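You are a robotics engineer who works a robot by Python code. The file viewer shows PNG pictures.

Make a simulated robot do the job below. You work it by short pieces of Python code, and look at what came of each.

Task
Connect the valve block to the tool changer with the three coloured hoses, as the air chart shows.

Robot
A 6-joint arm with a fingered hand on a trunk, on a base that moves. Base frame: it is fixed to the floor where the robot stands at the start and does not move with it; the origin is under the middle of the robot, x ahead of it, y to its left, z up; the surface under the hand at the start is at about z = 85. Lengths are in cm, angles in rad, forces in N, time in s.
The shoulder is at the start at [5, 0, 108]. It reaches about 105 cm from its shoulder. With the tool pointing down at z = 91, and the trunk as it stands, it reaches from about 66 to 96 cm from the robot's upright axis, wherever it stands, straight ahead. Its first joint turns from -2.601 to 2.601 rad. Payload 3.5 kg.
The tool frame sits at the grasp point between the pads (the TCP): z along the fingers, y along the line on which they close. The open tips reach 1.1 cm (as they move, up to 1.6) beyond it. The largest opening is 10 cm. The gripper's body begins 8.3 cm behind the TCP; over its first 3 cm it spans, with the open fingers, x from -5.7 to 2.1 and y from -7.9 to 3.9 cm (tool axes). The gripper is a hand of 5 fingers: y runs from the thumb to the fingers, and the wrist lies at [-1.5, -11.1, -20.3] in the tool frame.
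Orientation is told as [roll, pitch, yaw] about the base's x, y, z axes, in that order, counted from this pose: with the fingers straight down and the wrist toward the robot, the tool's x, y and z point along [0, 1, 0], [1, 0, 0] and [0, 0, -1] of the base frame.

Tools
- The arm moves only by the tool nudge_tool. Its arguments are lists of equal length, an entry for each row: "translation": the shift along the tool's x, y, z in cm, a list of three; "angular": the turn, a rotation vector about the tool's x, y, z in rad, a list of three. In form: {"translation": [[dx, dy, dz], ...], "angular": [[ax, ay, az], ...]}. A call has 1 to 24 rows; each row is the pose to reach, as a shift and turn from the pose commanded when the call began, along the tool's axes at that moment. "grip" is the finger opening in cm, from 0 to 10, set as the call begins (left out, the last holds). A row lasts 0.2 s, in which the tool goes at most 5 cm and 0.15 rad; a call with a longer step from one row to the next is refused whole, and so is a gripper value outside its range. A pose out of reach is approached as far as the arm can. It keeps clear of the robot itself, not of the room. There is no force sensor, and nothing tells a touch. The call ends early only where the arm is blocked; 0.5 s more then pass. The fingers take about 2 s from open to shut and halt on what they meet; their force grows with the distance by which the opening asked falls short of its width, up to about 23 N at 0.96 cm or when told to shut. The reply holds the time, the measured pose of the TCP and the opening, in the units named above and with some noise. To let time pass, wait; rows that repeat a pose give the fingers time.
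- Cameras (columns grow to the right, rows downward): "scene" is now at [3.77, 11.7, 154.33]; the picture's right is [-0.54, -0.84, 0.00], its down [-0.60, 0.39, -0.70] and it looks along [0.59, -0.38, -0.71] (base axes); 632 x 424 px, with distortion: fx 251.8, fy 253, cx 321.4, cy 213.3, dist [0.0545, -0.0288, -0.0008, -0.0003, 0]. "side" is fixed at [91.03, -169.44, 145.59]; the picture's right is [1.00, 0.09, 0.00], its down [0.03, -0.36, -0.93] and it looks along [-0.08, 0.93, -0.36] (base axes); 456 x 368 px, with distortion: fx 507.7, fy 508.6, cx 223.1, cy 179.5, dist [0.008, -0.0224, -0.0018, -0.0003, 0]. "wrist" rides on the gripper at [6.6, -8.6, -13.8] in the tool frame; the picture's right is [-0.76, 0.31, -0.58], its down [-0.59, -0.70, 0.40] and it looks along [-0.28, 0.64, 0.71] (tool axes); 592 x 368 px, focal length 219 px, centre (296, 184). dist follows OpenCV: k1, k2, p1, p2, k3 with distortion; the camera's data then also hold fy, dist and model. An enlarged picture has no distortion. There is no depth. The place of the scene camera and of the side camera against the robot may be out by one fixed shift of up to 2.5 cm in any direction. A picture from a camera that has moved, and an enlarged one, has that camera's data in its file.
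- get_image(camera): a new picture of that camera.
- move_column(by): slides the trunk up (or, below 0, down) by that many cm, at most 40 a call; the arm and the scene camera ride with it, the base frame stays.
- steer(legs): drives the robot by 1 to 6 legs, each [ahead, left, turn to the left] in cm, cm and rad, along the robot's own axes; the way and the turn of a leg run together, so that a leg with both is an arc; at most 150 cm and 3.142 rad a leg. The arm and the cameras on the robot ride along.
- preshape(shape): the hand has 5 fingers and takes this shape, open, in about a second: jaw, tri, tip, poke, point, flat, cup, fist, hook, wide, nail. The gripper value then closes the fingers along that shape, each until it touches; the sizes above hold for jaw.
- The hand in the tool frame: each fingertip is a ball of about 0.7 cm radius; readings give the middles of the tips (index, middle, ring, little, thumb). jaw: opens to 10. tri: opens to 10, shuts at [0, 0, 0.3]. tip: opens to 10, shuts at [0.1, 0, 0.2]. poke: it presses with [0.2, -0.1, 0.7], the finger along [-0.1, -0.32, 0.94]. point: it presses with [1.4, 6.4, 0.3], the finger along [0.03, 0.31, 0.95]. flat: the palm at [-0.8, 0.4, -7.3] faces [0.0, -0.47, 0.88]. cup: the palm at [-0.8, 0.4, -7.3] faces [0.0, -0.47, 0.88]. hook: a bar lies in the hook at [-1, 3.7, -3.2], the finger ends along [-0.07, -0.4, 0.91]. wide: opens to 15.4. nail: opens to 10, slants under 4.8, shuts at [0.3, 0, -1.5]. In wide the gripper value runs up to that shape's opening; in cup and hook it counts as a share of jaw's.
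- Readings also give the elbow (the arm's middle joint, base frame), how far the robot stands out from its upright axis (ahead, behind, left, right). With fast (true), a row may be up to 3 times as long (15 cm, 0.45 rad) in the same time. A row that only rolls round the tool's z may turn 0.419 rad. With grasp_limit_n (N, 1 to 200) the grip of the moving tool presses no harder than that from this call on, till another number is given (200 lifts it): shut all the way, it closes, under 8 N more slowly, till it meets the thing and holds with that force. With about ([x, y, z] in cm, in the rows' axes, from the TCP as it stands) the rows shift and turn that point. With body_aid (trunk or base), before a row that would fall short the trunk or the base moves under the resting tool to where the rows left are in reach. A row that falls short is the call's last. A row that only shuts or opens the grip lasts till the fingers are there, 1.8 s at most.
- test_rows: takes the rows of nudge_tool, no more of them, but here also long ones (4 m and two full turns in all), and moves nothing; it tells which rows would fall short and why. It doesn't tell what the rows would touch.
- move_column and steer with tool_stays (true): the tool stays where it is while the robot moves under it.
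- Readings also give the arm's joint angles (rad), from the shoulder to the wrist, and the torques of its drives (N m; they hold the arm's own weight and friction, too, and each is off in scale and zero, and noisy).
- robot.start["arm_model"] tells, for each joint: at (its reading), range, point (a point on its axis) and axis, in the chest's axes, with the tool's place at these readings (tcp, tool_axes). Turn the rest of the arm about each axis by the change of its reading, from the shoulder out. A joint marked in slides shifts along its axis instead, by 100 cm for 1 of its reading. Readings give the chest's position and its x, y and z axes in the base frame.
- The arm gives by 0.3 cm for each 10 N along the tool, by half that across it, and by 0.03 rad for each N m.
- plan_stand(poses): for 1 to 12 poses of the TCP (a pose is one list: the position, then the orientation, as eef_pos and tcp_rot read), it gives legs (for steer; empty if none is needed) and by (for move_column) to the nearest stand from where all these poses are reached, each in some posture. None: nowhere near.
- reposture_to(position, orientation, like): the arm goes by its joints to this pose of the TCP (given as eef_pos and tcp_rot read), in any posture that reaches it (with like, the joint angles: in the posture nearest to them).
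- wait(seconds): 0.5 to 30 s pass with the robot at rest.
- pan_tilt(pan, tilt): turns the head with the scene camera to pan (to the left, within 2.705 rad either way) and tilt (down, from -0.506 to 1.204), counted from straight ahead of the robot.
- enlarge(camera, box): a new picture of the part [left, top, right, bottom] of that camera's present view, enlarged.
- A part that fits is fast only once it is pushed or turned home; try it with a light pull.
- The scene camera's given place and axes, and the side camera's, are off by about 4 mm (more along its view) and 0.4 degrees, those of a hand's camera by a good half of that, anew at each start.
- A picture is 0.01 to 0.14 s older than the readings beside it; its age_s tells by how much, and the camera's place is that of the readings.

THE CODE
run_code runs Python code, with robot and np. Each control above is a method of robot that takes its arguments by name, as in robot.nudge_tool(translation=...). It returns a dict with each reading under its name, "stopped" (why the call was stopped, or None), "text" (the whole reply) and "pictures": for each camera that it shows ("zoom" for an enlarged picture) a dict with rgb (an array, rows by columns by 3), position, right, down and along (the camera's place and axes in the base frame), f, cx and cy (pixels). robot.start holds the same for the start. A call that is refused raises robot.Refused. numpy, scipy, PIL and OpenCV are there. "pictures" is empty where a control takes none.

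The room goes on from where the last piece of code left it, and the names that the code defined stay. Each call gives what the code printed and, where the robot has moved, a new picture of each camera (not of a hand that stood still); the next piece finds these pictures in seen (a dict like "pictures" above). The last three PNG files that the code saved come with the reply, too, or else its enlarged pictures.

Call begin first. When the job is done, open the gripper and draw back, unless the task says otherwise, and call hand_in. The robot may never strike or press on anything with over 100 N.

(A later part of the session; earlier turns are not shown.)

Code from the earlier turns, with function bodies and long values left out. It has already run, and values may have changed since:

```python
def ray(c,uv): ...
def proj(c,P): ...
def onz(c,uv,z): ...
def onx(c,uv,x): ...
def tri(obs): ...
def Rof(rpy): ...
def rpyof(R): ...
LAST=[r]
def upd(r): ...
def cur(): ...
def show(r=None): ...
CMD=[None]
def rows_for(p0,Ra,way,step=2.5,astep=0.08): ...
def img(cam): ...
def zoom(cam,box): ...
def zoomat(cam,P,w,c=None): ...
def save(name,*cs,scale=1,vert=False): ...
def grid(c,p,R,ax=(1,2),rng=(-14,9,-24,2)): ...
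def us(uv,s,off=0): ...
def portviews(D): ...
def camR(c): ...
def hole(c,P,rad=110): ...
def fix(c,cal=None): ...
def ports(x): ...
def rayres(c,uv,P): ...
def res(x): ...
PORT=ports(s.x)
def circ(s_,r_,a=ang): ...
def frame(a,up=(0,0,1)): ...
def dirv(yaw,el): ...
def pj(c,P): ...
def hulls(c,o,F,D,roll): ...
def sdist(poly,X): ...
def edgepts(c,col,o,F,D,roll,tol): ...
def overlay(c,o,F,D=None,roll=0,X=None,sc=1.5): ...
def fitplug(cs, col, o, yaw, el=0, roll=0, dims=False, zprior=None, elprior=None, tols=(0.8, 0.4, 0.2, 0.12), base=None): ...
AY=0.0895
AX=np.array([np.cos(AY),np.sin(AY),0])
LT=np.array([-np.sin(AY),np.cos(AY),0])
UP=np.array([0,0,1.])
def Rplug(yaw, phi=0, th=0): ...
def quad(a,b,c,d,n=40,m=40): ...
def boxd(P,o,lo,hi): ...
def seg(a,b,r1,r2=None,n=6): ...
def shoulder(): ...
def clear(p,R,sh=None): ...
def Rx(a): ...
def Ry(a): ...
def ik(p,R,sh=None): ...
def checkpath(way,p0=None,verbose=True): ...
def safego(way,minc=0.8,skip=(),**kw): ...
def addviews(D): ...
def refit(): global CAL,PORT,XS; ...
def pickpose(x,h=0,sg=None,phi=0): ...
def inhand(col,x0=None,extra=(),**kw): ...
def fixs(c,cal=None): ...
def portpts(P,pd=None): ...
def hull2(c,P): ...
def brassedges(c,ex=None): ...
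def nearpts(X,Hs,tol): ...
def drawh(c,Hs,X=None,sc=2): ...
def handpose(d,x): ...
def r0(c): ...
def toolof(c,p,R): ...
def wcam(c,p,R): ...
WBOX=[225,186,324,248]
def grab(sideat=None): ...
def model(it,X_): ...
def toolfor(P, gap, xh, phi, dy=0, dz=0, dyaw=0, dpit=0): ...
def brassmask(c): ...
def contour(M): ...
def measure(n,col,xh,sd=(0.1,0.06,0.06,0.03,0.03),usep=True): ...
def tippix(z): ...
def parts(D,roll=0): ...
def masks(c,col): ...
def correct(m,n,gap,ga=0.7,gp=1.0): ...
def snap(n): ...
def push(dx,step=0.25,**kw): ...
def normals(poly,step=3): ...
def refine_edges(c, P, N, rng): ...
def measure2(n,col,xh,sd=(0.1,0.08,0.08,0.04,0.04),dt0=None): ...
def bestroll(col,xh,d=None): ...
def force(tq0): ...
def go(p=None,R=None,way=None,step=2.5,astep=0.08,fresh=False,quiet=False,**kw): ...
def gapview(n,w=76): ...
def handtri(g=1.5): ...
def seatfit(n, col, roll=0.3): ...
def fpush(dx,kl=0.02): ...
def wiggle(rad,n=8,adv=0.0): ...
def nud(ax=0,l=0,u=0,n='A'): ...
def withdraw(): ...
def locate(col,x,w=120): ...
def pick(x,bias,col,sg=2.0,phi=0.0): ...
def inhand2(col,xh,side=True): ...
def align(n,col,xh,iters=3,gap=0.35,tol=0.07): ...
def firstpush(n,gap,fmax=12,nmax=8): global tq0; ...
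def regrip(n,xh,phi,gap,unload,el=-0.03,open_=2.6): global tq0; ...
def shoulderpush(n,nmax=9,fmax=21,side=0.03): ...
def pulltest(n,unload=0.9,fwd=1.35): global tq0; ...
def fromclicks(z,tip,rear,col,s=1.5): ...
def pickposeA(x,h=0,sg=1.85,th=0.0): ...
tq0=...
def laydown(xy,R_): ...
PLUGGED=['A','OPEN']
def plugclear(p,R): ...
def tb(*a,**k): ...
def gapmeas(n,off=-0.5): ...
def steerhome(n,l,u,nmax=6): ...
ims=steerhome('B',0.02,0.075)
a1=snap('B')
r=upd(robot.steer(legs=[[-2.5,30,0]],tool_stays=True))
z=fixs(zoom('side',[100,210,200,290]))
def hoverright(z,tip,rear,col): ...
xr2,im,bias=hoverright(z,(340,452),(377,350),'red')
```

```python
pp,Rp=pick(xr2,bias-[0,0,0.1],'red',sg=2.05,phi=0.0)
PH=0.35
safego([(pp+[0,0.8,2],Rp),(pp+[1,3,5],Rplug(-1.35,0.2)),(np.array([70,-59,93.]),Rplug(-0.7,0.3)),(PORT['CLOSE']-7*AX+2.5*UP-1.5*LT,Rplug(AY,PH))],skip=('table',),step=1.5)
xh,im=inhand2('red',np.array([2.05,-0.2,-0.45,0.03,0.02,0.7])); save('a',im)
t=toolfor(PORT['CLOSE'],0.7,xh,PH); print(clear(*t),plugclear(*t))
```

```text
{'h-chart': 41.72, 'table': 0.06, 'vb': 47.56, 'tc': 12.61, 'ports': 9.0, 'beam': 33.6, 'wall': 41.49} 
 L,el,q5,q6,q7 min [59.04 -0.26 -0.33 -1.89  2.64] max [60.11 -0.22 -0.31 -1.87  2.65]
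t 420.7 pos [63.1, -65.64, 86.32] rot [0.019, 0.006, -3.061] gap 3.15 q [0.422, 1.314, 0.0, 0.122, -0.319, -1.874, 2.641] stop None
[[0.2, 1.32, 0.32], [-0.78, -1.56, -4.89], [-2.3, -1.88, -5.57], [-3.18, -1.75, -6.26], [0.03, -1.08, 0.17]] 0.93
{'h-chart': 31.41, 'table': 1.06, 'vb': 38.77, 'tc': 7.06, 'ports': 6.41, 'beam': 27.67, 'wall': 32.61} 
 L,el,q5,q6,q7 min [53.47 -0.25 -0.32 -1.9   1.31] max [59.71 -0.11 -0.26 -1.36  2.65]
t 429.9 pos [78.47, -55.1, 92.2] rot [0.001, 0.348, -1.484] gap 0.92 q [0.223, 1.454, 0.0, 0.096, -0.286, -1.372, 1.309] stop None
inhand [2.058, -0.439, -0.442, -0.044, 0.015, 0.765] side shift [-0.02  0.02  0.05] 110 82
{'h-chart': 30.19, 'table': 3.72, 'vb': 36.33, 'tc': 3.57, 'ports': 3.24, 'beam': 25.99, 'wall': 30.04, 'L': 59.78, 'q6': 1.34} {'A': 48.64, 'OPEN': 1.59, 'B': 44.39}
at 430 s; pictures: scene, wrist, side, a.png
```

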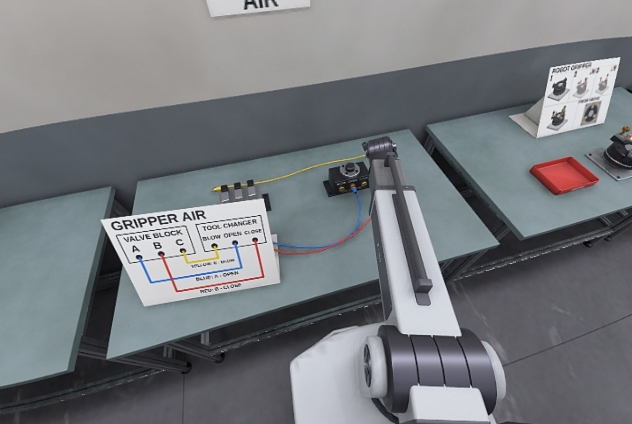

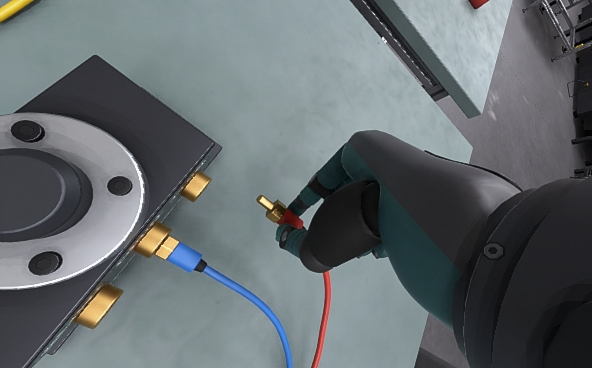

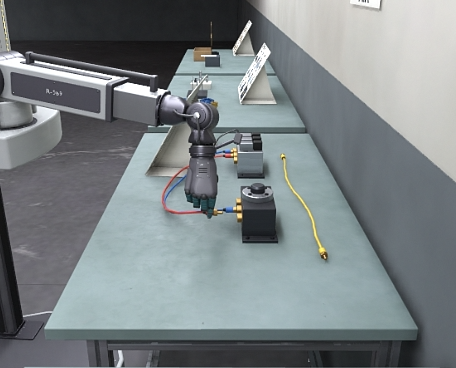

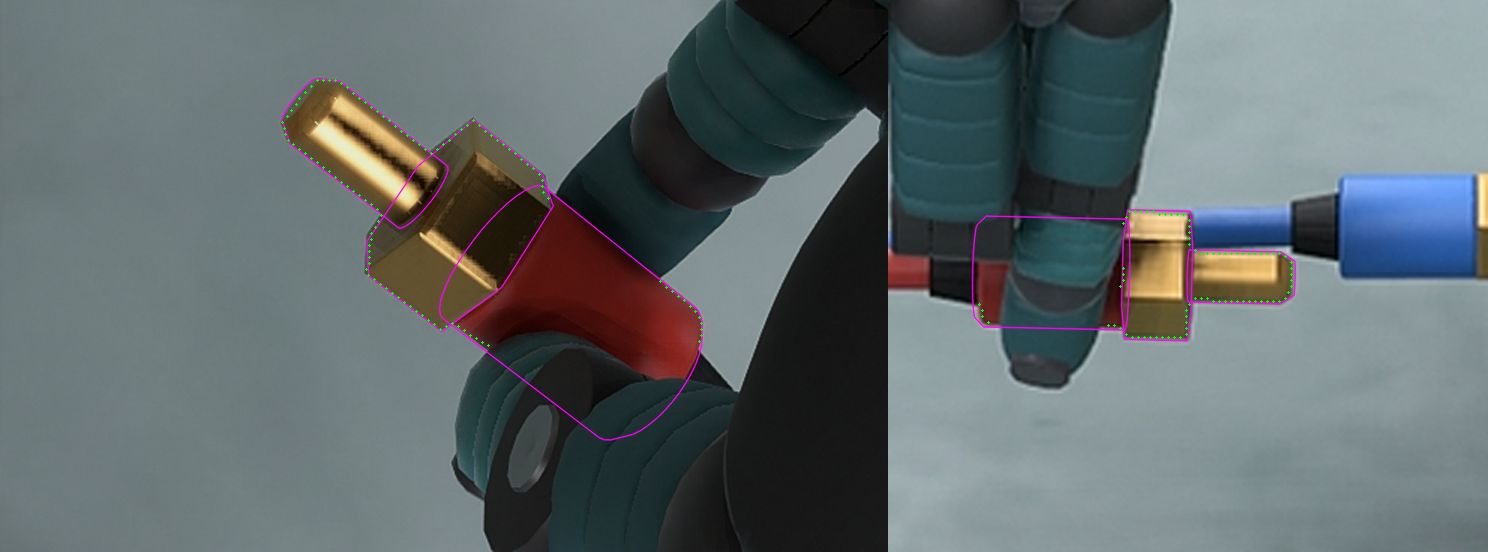

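```python
b_=cur()[0]-CMD[0][0]
safego([(t[0]-b_-0.15*LT,t[1])],step=1.2); upd(robot.wait(seconds=0.5))
m=align('CLOSE','red',xh,iters=3); save('a',m['im'])
if np.hypot(*m['e'][1:])<0.09:
    ims=firstpush('CLOSE',-m['e'][0],fmax=11); save('b',*ims[-3:],vert=True)
```

```text
{'h-chart': 30.29, 'table': 3.51, 'vb': 36.41, 'tc': 3.6, 'ports': 3.27, 'beam': 26.06, 'wall': 30.07} 
 L,el,q5,q6,q7 min [58.26 -0.15 -0.29 -1.35  1.31] max [59.82 -0.13 -0.29 -1.33  1.31]
t 431.2 pos [81.26, -53.36, 90.15] rot [-0.001, 0.348, -1.433] gap 0.92 q [0.187, 1.422, 0.0, 0.12, -0.288, -1.337, 1.306] stop None
CLOSE tip(ax,left,up) [-0.84 -0.01  0.03] axis left,up [0.011, 0.005] | dtool [-0.22  0.09 -0.02] inhand [2.044, -0.443, -0.474, -0.033, 0.017, 0.756] 112 70 71
 fine: tip [-0.86 -0.02  0.01] axis [0.007, -0.01] | dtool [-0.24  0.1   0.02] inhand [2.031, -0.469, -0.51, -0.041, 0.004, 0.763, -0.083, -1.418] 53 50 69
CLOSE tip(ax,left,up) [-0.47  0.23 -0.51] axis left,up [0.094, 0.01] | dtool [-0.2   0.07 -0.21] inhand [1.959, -0.408, -0.746, 0.052, -0.018, 0.72] 114 30 72
 fine: tip [-0.42  0.31 -0.13] axis [0.093, 0.012] | dtool [-0.18  0.12 -0.01] inhand [1.989, -0.312, -0.594, 0.052, -0.016, 0.76, 0.192, -0.227] 51 5 69
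CLOSE tip(ax,left,up) [-0.44  0.14 -0.36] axis left,up [0.083, 0.002] | dtool [-0.19  0.12 -0.29] inhand [1.923, -0.288, -0.727, 0.103, -0.03, 0.731] 115 29 76
 fine: tip [-0.39  0.22  0.03] axis [0.083, 0.006] | dtool [-0.15  0.18 -0.02] inhand [1.935, -0.23, -0.632, 0.105, -0.026, 0.76, -0.205, -0.652] 51 4 70
CLOSE tip(ax,left,up) [-0.29 -0.06  0.32] axis left,up [0.015, 0.039] | dtool [-0.17  0.15  0.15] inhand [2.001, -0.216, -0.549, 0.101, 0.007, 0.756] 115 69 77
 fine: tip [-0.32 -0.06  0.31] axis [0.014, 0.035] | dtool [-0.19  0.15  0.16] inhand [1.999, -0.233, -0.575, 0.1, 0.003, 0.757, 0.049, -1.83] 48 51 65
at 434 s; pictures: scene, wrist, side, a.png
```

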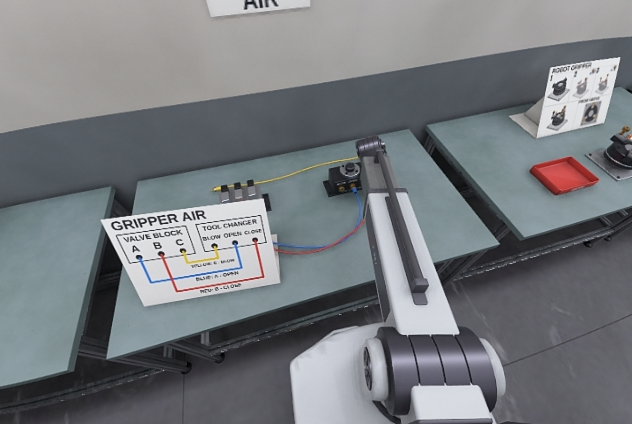

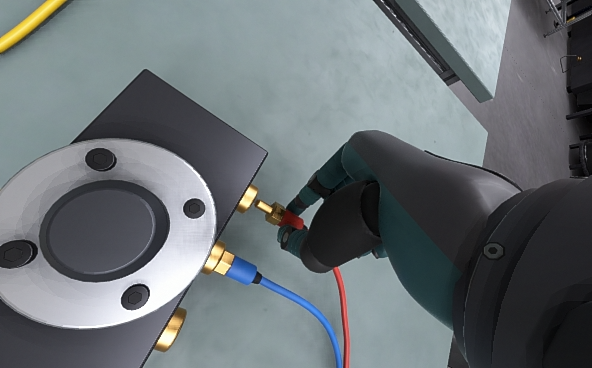

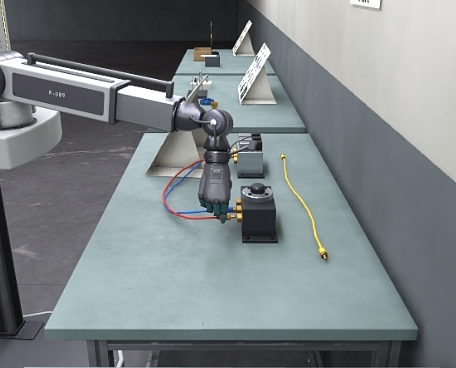

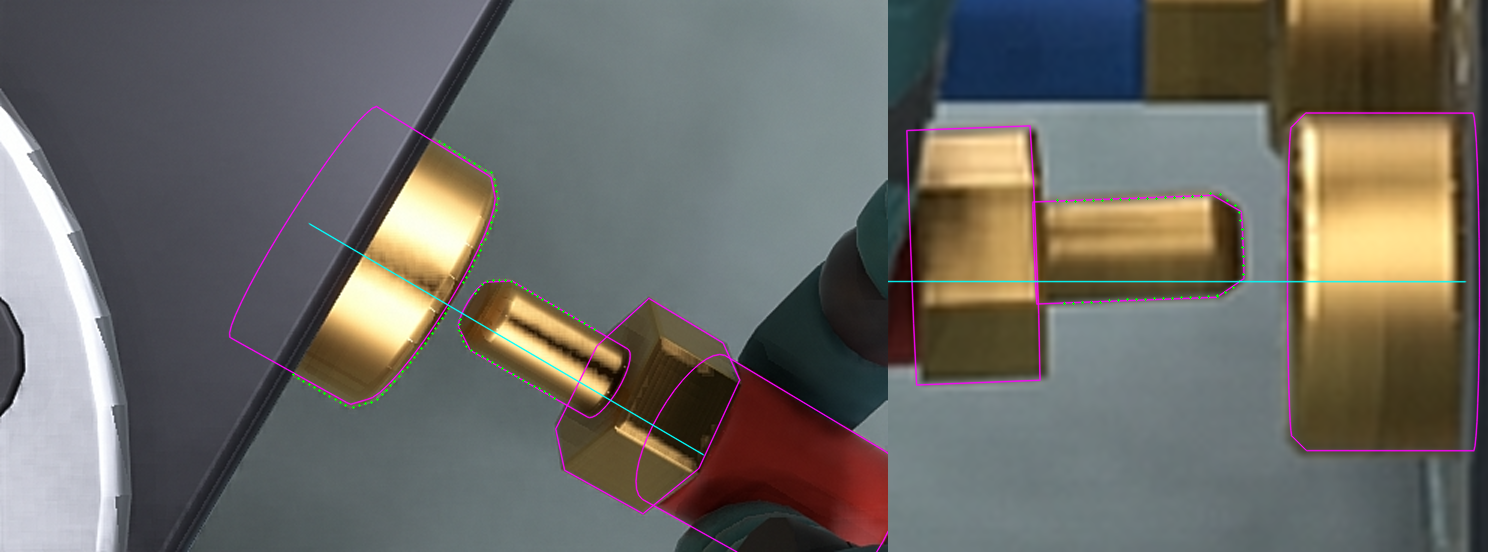

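```python
go(way=[correct(m,'CLOSE',0.35)],step=0.4,astep=0.03,quiet=True)
m=align('CLOSE','red',m['xh'],iters=2); save('a',m['im'])
if np.hypot(*m['e'][1:])<0.09:
    ims=firstpush('CLOSE',-m['e'][0],fmax=11); save('b',*ims[-3:],vert=True)
```

```text
CLOSE tip(ax,left,up) [-0.25 -0.01  0.03] axis left,up [-0.006, 0.017] | dtool [-0.12  0.19  0.1 ] inhand [2.012, -0.224, -0.536, 0.094, 0.015, 0.767] 102 69 65
 fine: tip [-0.28 -0.01 -0.  ] axis [-0.009, 0.005] | dtool [-0.14  0.19  0.13] inhand [2.007, -0.246, -0.57, 0.088, 0.004, 0.75, 0.053, -2.185] 41 51 54
F [ 4.3 -0.5  1.1] tcp [ 76.98 -60.37  89.99] tips [0.09, 1.31, 0.33] [0.11, -1.0, 0.18] gap []
F [ 8.5 -0.   0.2] tcp [ 77.01 -60.39  89.92] tips [0.07, 1.37, 0.31] [0.11, -1.0, 0.18] gap []
F [13.1 -0.5 -0.4] tcp [ 77.06 -60.26  89.94] tips [0.07, 1.37, 0.31] [-0.06, -0.93, 0.21] gap [1.09, 1.33]
at 437 s; pictures: scene, wrist, side, a.png, b.png
```

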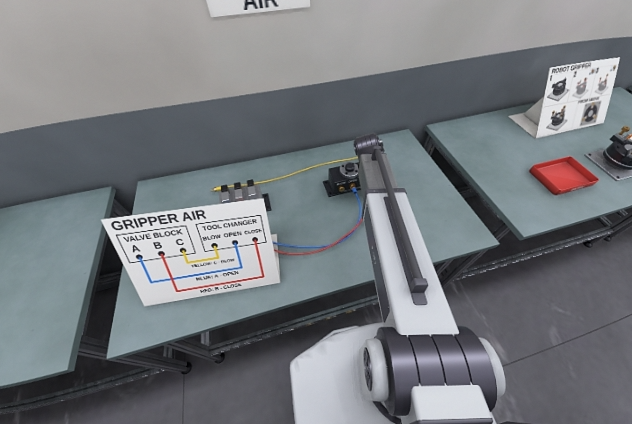

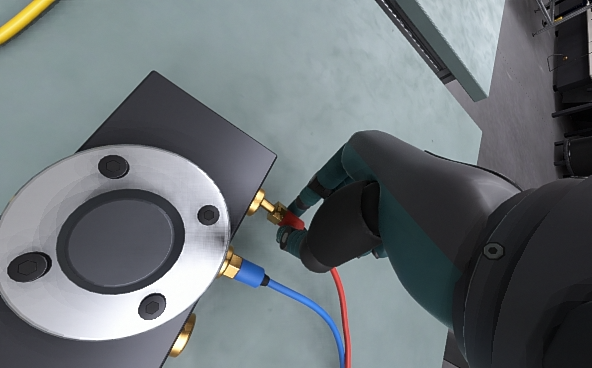

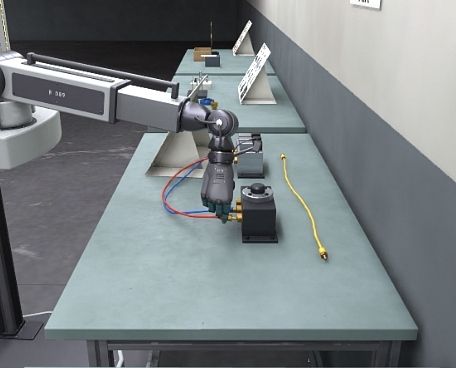

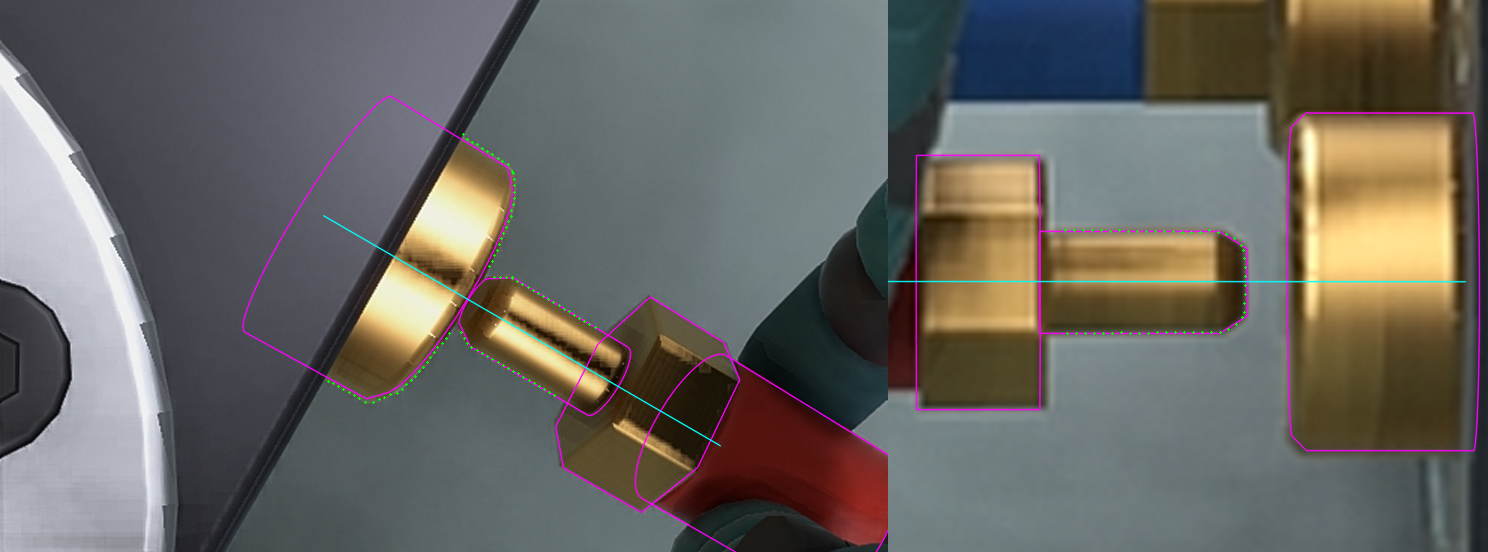

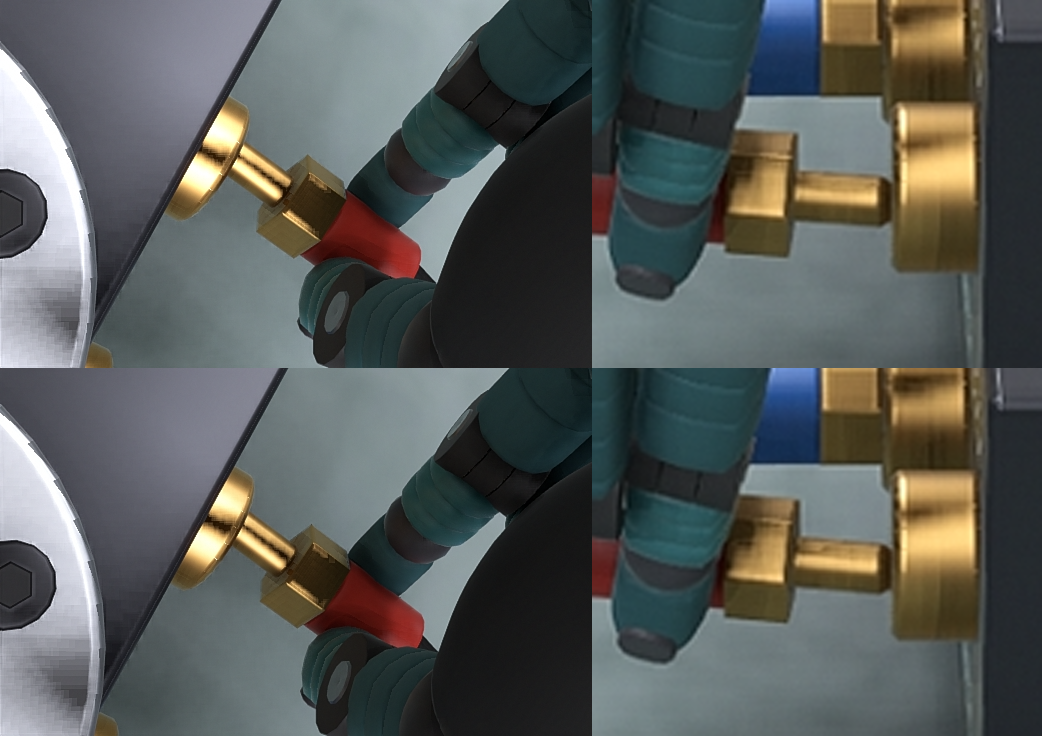

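```python
nud(-1.05,0,0,'CLOSE')
def firstpush(n,gap,fmax=11,nmax=8):
    global tq0
    tq0=np.array(LAST[0]['joint torques'])
    ims=[]; f=nud(gap+0.25,0,0,n)
    if f[0]>3.2:
        ims.append(snap(n)); nud(-(gap+0.25),0,0,n); print('MET THE FACE'); return ims,False
    for i in range(nmax):
        f=nud(0.22,0,0,n)
        if i%2==0: ims.append(snap(n))
        if i==0 and f[0]>5.5:
            nud(-(gap+0.47),0,0,n); print('MET THE FACE'); return ims,False
        if f[0]>fmax: break
    ims.append(snap(n)); return ims,True
xh,im=inhand2('red',m['xh']); save('c',im)
m=align('CLOSE','red',xh,iters=3); save('a',m['im'])
if np.hypot(*m['e'][1:])<0.08:
    ims,ok=firstpush('CLOSE',-m['e'][0]); save('b',*ims[-3:],vert=True)
```

```text
F [ 0.2 -0.6 -0.5] tcp [ 76.46 -60.32  90.04] tips [0.07, 1.18, 0.3] [0.43, -1.15, 0.33] gap [0.07, 0.25]
inhand [2.191, -0.524, -0.431, -0.151, 0.03, 1.769] side shift [-0.08  0.01  0.05] 109 80
CLOSE tip(ax,left,up) [-0.27 -0.75 -0.18] axis left,up [-0.24, -0.048] | dtool [-0.1   0.11  0.02] inhand [2.179, -0.531, -0.44, -0.152, 0.033, 1.761] 96 62 67
 fine: tip [-0.29 -0.75 -0.19] axis [-0.244, -0.057] | dtool [-0.11  0.12  0.04] inhand [2.174, -0.537, -0.453, -0.158, 0.025, 1.757, -0.044, -1.36] 41 41 56
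CLOSE tip(ax,left,up) [-0.45  0.06 -0.  ] axis left,up [-0.057, -0.006] | dtool [-0.15  0.23  0.06] inhand [2.127, -0.529, -0.46, -0.131, 0.031, 1.765] 108 68 69
 fine: tip [-0.47  0.05 -0.02] axis [-0.058, -0.012] | dtool [-0.16  0.23  0.08] inhand [2.117, -0.545, -0.485, -0.134, 0.025, 1.758, 0.046, -1.009] 53 49 68
CLOSE tip(ax,left,up) [-0.6   0.41 -0.49] axis left,up [0.157, 0.02] | dtool [-0.15  0.06 -0.33] inhand [1.928, -0.363, -0.72, 0.039, -0.01, 1.748] 116 29 68
 fine: tip [-0.54  0.55  0.09] axis [0.157, 0.033] | dtool [-0.11  0.15  0.04] inhand [1.964, -0.257, -0.551, 0.044, 0.002, 1.781, 0.814, -0.619] 51 6 68
CLOSE tip(ax,left,up) [-0.25 -0.05  0.11] axis left,up [0.036, 0.037] | dtool [-0.11  0.18  0.05] inhand [2.005, -0.266, -0.517, 0.039, 0.026, 1.785] 106 69 62
 fine: tip [-0.24 -0.05  0.08] axis [0.033, 0.013] | dtool [-0.12  0.19  0.08] inhand [2.021, -0.278, -0.534, 0.027, 0.006, 1.774, 0.123, -1.495] 43 43 59
at 442 s; pictures: scene, wrist, side, c.png, a.png
```

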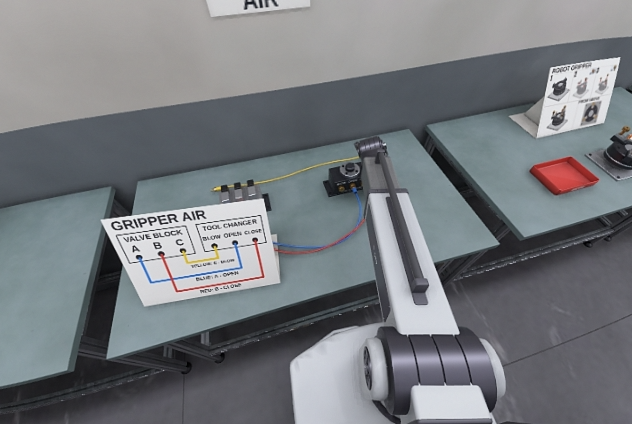

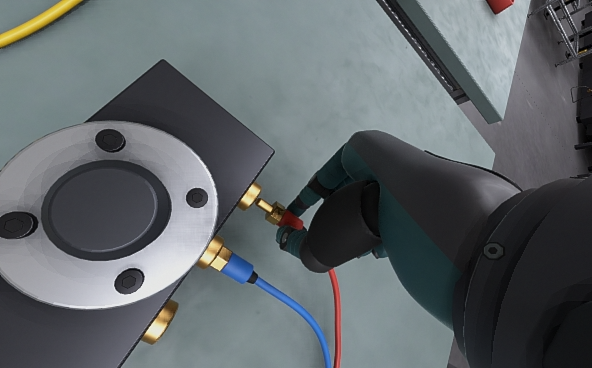

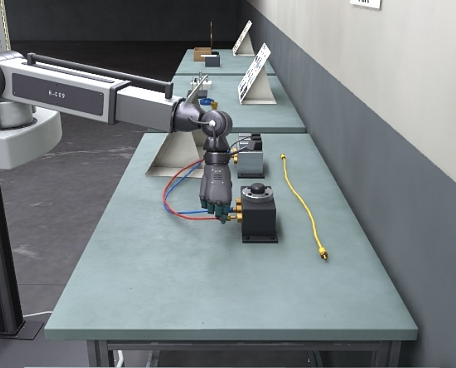

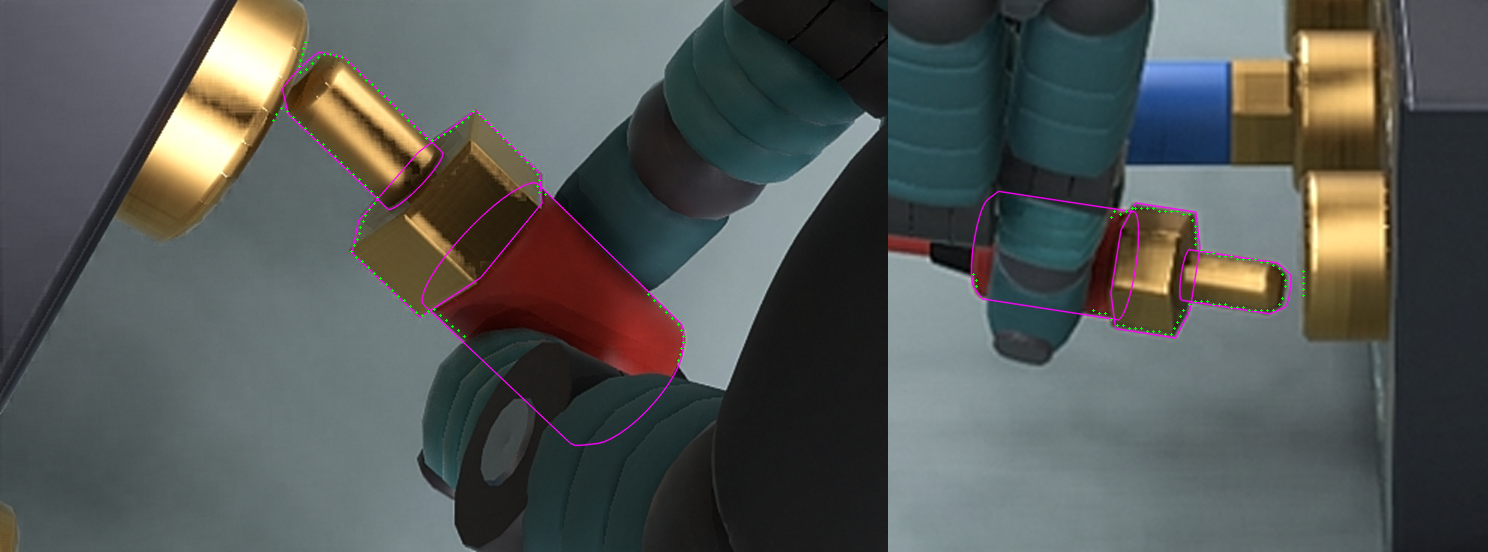

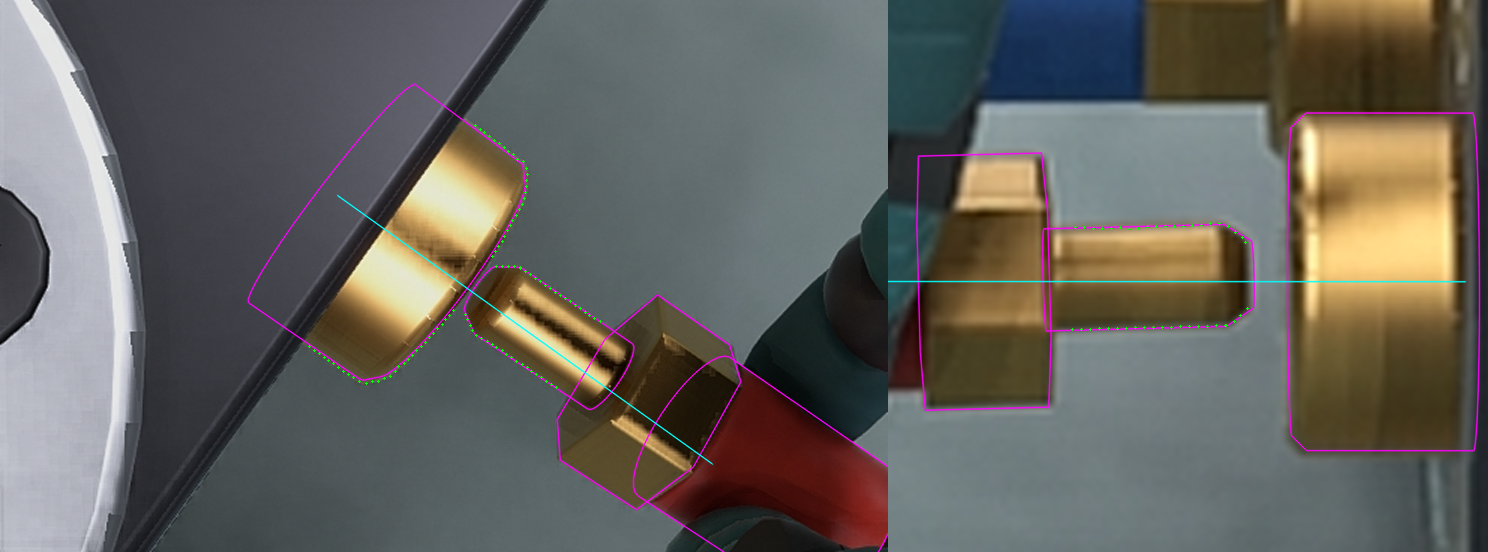

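```python
nud(-0.15,0,0,'CLOSE')
go(grip=0,grasp_limit_n=14,quiet=True)
for i in range(5):
    r=upd(robot.wait(seconds=0.5)); print(tippix(zoom('wrist',WBOX)),r['fingertips'][0],r['fingertips'][4])
xh,im=inhand2('red',m['xh'])
m=align('CLOSE','red',xh,iters=3); save('a',m['im'])
if np.hypot(*m['e'][1:])<0.08:
    ims,ok=firstpush('CLOSE',-m['e'][0],fmax=8.5,nmax=5); save('b',*ims[-3:],vert=True)
```

```text
F [ 0.3 -0.7 -0.9] tcp [ 76.48 -60.71  89.96] tips [0.09, 1.22, 0.35] [0.04, -1.08, 0.26] gap [0.05, 1.73]
(np.float64(190.6), np.float64(96.7)) [0.17, 1.17, 0.25] [0.07, -1.2, 0.32]
(np.float64(192.8), np.float64(90.4)) [0.17, 1.17, 0.25] [0.07, -1.2, 0.32]
(np.float64(203.9), np.float64(76.9)) [0.12, 1.3, 0.24] [0.07, -1.2, 0.32]
(np.float64(203.9), np.float64(75.6)) [0.12, 1.3, 0.24] [0.19, -1.24, 0.31]
(np.float64(203.9), np.float64(75.7)) [0.12, 1.3, 0.24] [0.19, -1.24, 0.31]
inhand [2.125, -0.321, -0.395, -0.065, 0.036, 2.814] side shift [-0.19  0.03  0.1 ] 117 76
CLOSE tip(ax,left,up) [-0.34 -0.37  0.09] axis left,up [-0.063, 0.022] | dtool [-0.19  0.15  0.06] inhand [2.104, -0.325, -0.405, -0.06, 0.046, 2.809] 111 68 75
 fine: tip [-0.37 -0.37  0.06] axis [-0.065, 0.012] | dtool [-0.2   0.16  0.08] inhand [2.095, -0.343, -0.432, -0.065, 0.038, 2.81, 0.13, -1.279] 53 48 70
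CLOSE tip(ax,left,up) [-0.34  0.08 -0.02] axis left,up [-0.01, 0.008] | dtool [-0.13  0.13  0.07] inhand [2.081, -0.324, -0.436, -0.052, 0.044, 2.815] 112 68 72
 fine: tip [-0.36  0.07 -0.05] axis [-0.012, -0.0] | dtool [-0.15  0.14  0.09] inhand [2.067, -0.344, -0.471, -0.057, 0.036, 2.8, 0.068, -1.328] 53 50 70
CLOSE tip(ax,left,up) [-0.32  0.03  0.02] axis left,up [-0.0, 0.014] | dtool [-0.22  0.08  0.08] inhand [2.068, -0.343, -0.464, -0.049, 0.048, 2.8] 112 70 71
 fine: tip [-0.33  0.02 -0.  ] axis [-0.004, 0.001] | dtool [-0.23  0.09  0.11] inhand [2.066, -0.358, -0.487, -0.057, 0.037, 2.806, 0.117, -1.293] 46 50 64
F [0.3 0.9 0.3] tcp [ 77.1  -60.48  90.04] tips [0.12, 1.3, 0.24] [0.07, -1.25, 0.28] gap [0.07, 1.23]
F [1.9 1.  1.3] tcp [ 77.1  -60.44  89.95] tips [0.12, 1.3, 0.24] [0.07, -1.25, 0.28] gap [0.07, 1.13]
F [5.  1.7 1.3] tcp [ 77.32 -60.41  90.01] tips [0.12, 1.3, 0.24] [0.07, -1.25, 0.28] gap [0.07, 0.99, 1.91]
F [4.6 1.1 1.7] tcp [ 77.45 -60.48  90.03] tips [0.12, 1.3, 0.24] [0.07, -1.25, 0.28] gap [0.07, 0.85, 1.77]
F [6.5 2.2 1.5] tcp [ 77.61 -60.48  89.96] tips [0.12, 1.3, 0.24] [0.07, -1.25, 0.28] gap [0.05, 0.65, 1.57]
F [8.3 2.4 1.7] tcp [ 77.79 -60.53  90.01] tips [0.12, 1.3, 0.24] [0.01, -1.13, 0.3] gap [0.07, 0.57, 1.55]
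at 450 s; pictures: scene, wrist, side, a.png, b.png
```

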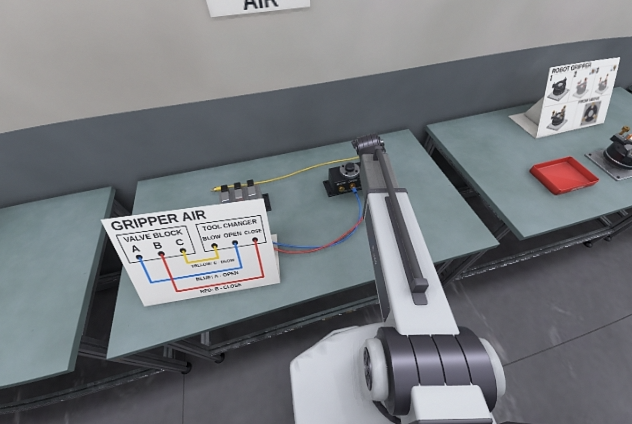

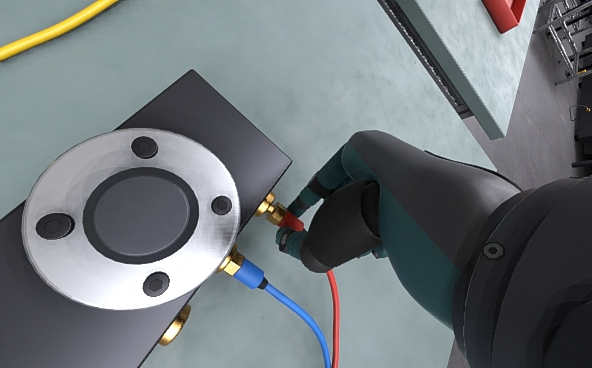

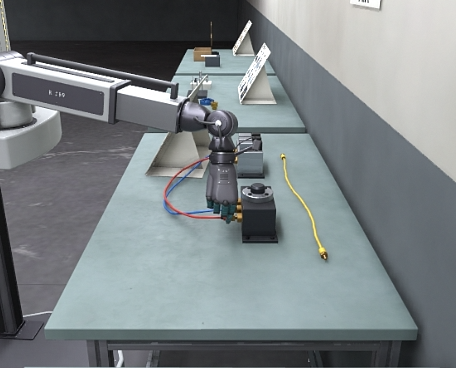

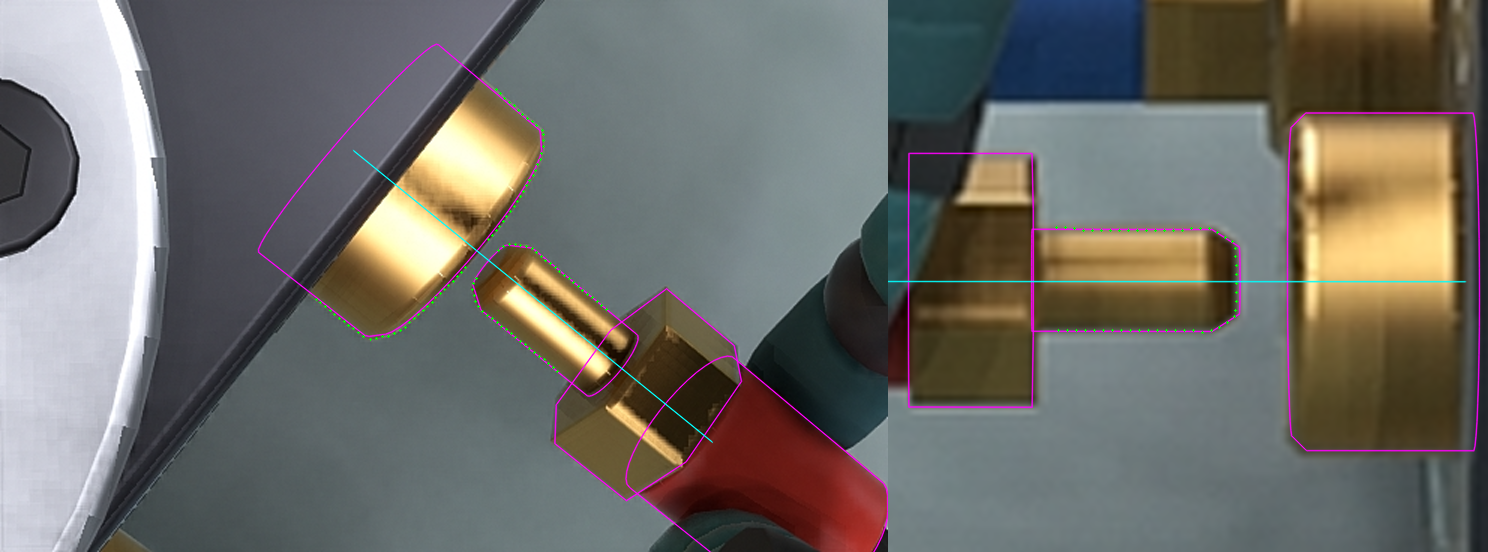

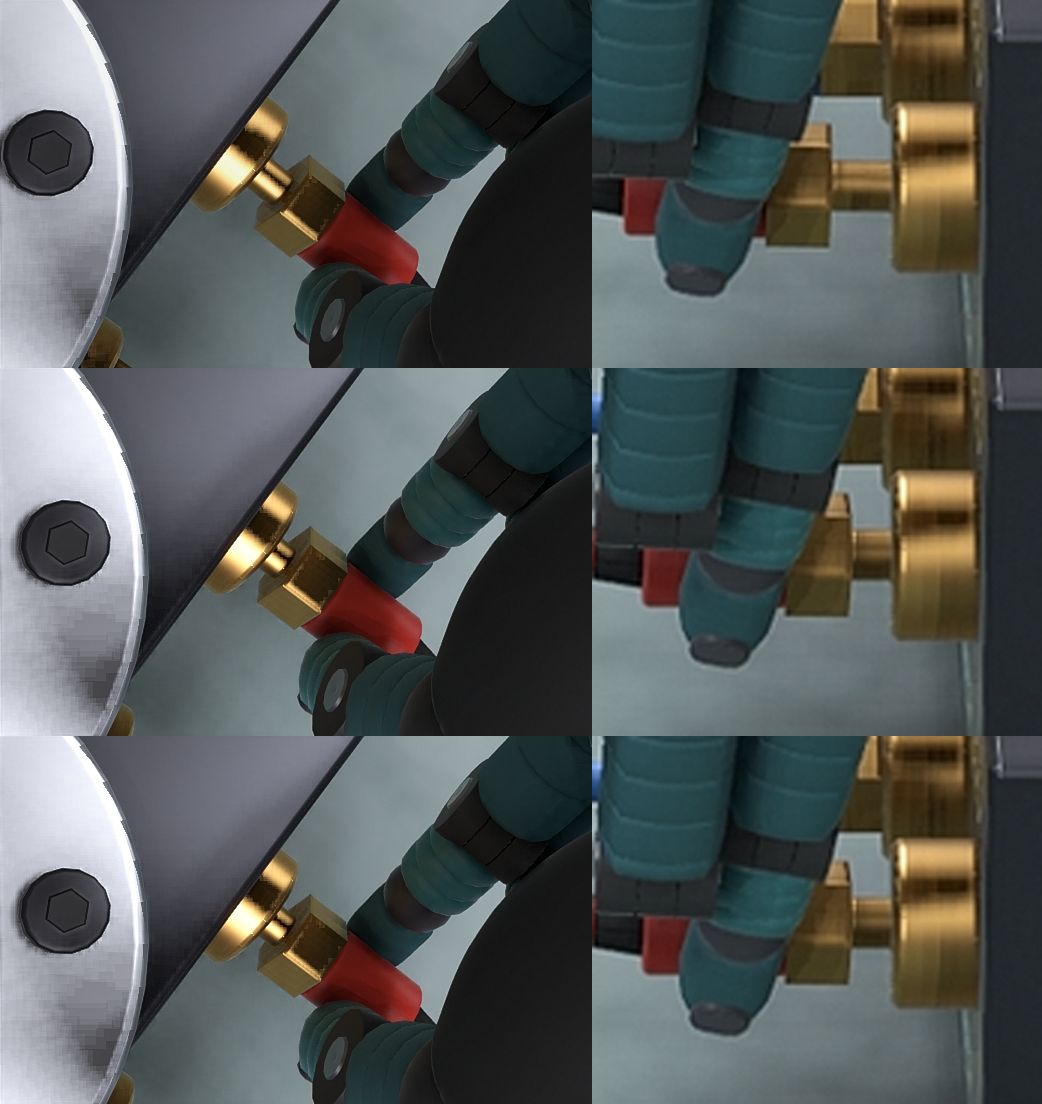

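```python
regrip('CLOSE',m['xh'],PH,0.55,0.35,open_=2.8)
seatfit.gap=0.55
save('c',seatfit('CLOSE','red',0.7))
print(plugclear(*cur()))
ims=shoulderpush('CLOSE',nmax=8,fmax=18,side=0.05); save('a',*ims[-4:],vert=True)
```

```text
F [2.5 1.6 0.5] tcp [ 77.75 -60.48  90.04] tips [0.12, 1.3, 0.24] [0.14, -1.25, 0.27] gap [0.05, 0.57, 1.49, 1.63, 1.65]
off [-0.   -0.1  -0.33]
{'h-chart': 30.34, 'table': 3.01, 'vb': 36.39, 'tc': 2.8, 'ports': 2.36, 'beam': 25.95, 'wall': 29.07} 
 L,el,q5,q6,q7 min [59.86 -0.16 -0.29 -1.33  1.34] max [60.88 -0.15 -0.29 -1.31  1.37]
t 453.5 pos [81.33, -53.67, 89.53] rot [0.03, 0.349, -1.484] gap 2.78 q [0.188, 1.415, 0.0, 0.119, -0.288, -1.319, 1.372] stop None
seat fit [-0.2   0.21  0.11  0.68  1.05 -0.01  0.01] hex front in tool [3.5  0.06 0.37] axis in tool [1.0, 0.008, 0.017] grip pt [1.65 0.04 0.33]
{'A': 48.8, 'OPEN': 1.85, 'B': 44.52}
F [-0.12  0.04  0.49] [0.17, 1.25, 0.34] [0.04, -1.37, 0.23]
F [4.7 0.4 0.8] tcp [ 76.28 -60.57  89.71] tips [0.08, 1.24, 0.26] [-0.09, -0.77, 0.22] gap [0.07, 0.55, 1.45]
F [ 7.3 -0.5  0.8] tcp [ 76.24 -60.53  89.72] tips [0.08, 1.24, 0.26] [-0.18, -0.61, 0.2] gap [0.07, 0.51, 1.43]
F [10.9  1.8 -0.6] tcp [ 76.44 -60.38  89.72] tips [0.08, 1.24, 0.26] [-0.14, -0.62, 0.26] gap [0.07, 0.51, 1.43]
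F [15.1  1.6  1. ] tcp [ 76.51 -60.41  89.77] tips [0.08, 1.24, 0.26] [-0.14, -0.62, 0.26] gap [0.07, 0.45, 1.35]
F [17.9  3.  -0.4] tcp [ 76.51 -60.32  89.72] tips [0.08, 1.24, 0.26] [-0.14, -0.62, 0.26] gap [0.07, 0.39, 1.31]
F [13.8  2.3  0.8] tcp [ 76.78 -60.32  89.71] tips [0.08, 1.24, 0.26] [-0.14, -0.62, 0.26] gap [0.99]
F [16.   2.5 -0.4] tcp [ 76.94 -60.32  89.7 ] tips [0.08, 1.24, 0.26] [-0.14, -0.62, 0.26] gap [0.89]
F [22.6  3.1 -1.4] tcp [ 76.91 -60.29  89.77] tips [0.18, 1.27, 0.36] [-0.14, -0.62, 0.26] gap [0.89]
at 462 s; pictures: scene, wrist, side, c.png, a.png
```

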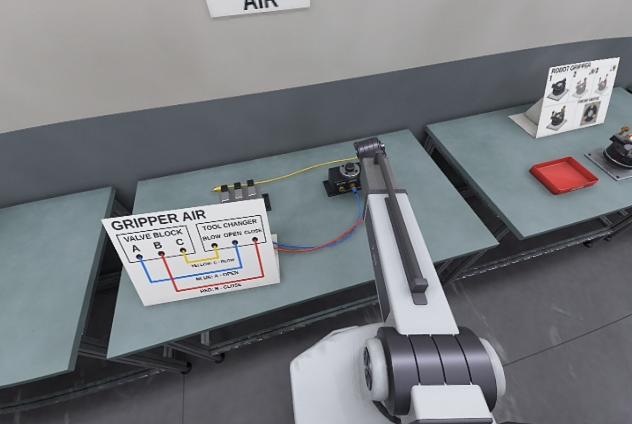

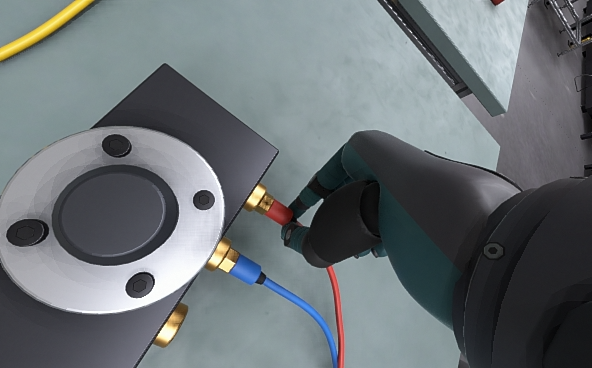

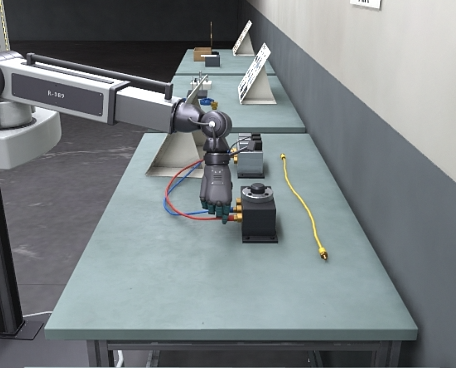

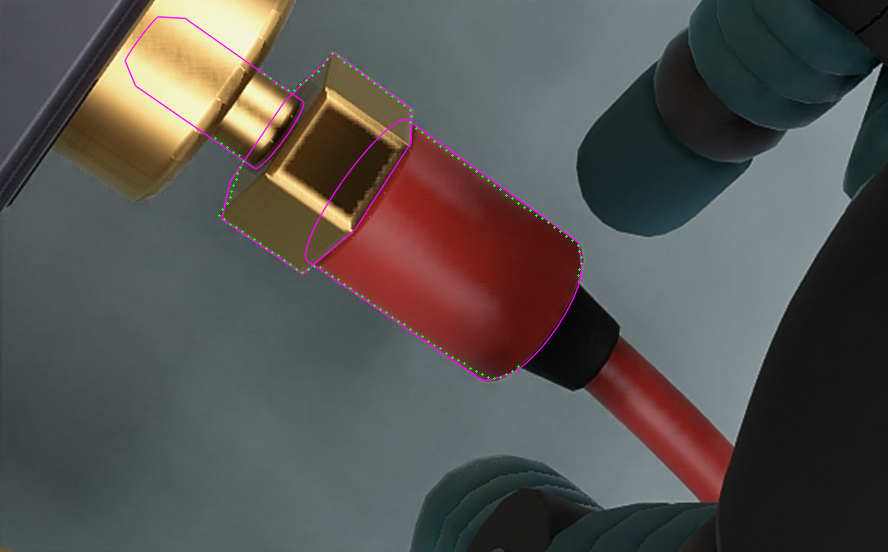

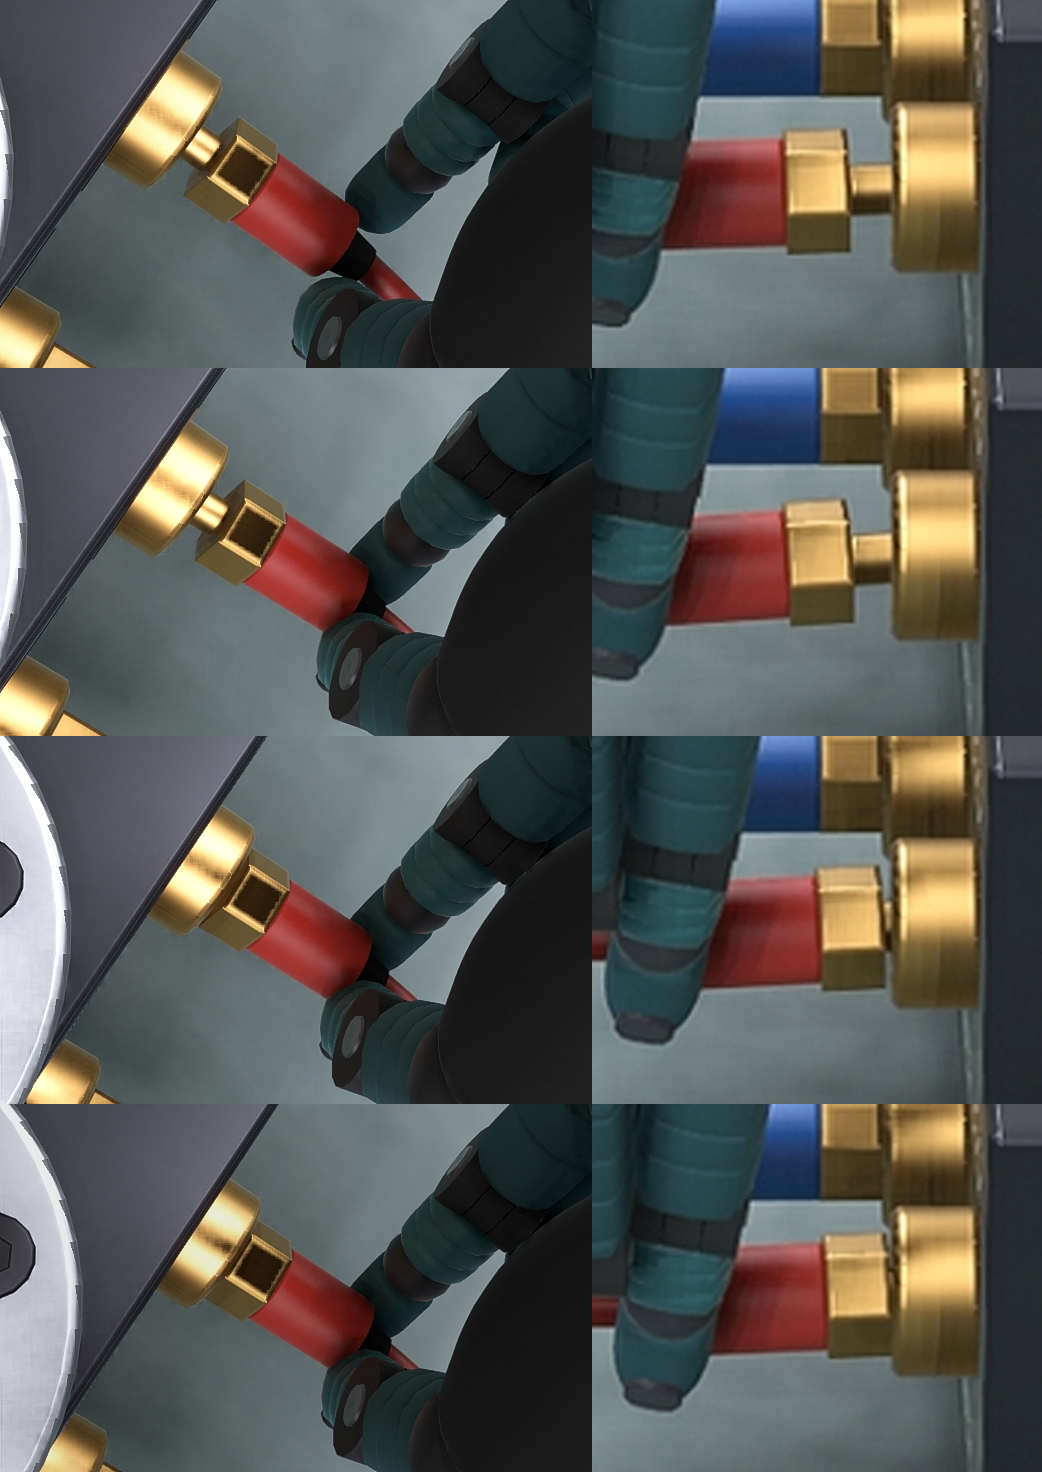

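```python
nud(0,0,0.08,'CLOSE'); nud(0,0,0.08,'CLOSE'); a1=snap('CLOSE')
nud(-0.9,-0.1,0,'CLOSE'); go(grip=2.6,grasp_limit_n=200,quiet=True); print(gapmeas('CLOSE'),gapmeas('CLOSE',0.5)); a2=snap('CLOSE'); PLUGGED.append('CLOSE')
p0,Ra=CMD[0]
safego([(p0-3*Ra[:,2]-0.3*AX,Ra),(p0-Ra[:,2]*14-1*AX,Ra)],skip=('ports',),step=1.5)
safego([(np.array([92,-64,105.]),Rplug(0.9,0.1)),(np.array([103,-71,100.]),Rplug(1.6,0))],step=3,astep=0.1)
p,R=cur(); w=img('wrist'); p,R=toolof(w,p,R); wf=wcam(w,p,R)
z=wcam(zoomat('wrist',[106,-64,85.8],140,wf),p,R); save('a',a1,a2,vert=True); save('b',z,scale=1.5)
```

```text
F [22.8  0.6  1.6] tcp [ 76.91 -60.31  89.8 ] tips [0.18, 1.27, 0.36] [-0.14, -0.62, 0.26] gap [0.89]
F [20.5  1.2  2.3] tcp [ 76.9  -60.39  89.74] tips [0.18, 1.27, 0.36] [-0.14, -0.62, 0.26] gap [0.89]
F [0.5 0.7 0.5] tcp [ 76.79 -60.22  89.81] tips [0.18, 1.25, 0.38] [-0.06, -0.56, 0.2] gap [0.89]
[0.91] [0.93]
{'h-chart': 30.65, 'table': 4.21, 'vb': 36.81, 'tc': 3.49, 'ports': 2.88, 'beam': 26.22, 'wall': 29.64} 
 L,el,q5,q6,q7 min [59.6  -0.14 -0.29 -1.51  1.23] max [60.16  0.06 -0.27 -1.33  1.36]
t 467.7 pos [80.83, -58.21, 103.0] rot [0.03, 0.351, -1.479] gap 2.85 q [0.267, 1.639, 0.0, 0.119, -0.269, -1.513, 1.23] stop None
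{'h-chart': 37.51, 'table': 14.15, 'vb': 45.12, 'tc': 7.79, 'ports': 9.0, 'beam': 30.64, 'wall': 15.03} 
 L,el,q5,q6,q7 min [60.29 -0.02 -0.29 -1.48 -0.57] max [78.67  0.07  0.34 -0.98  1.18]
t 471.6 pos [103.04, -70.89, 100.06] rot [-0.003, -0.004, 0.034] gap 2.85 q [0.443, 1.553, 0.0, 0.305, 0.332, -0.984, -0.578] stop None
at 472 s; pictures: scene, wrist, side, a.png, b.png
```

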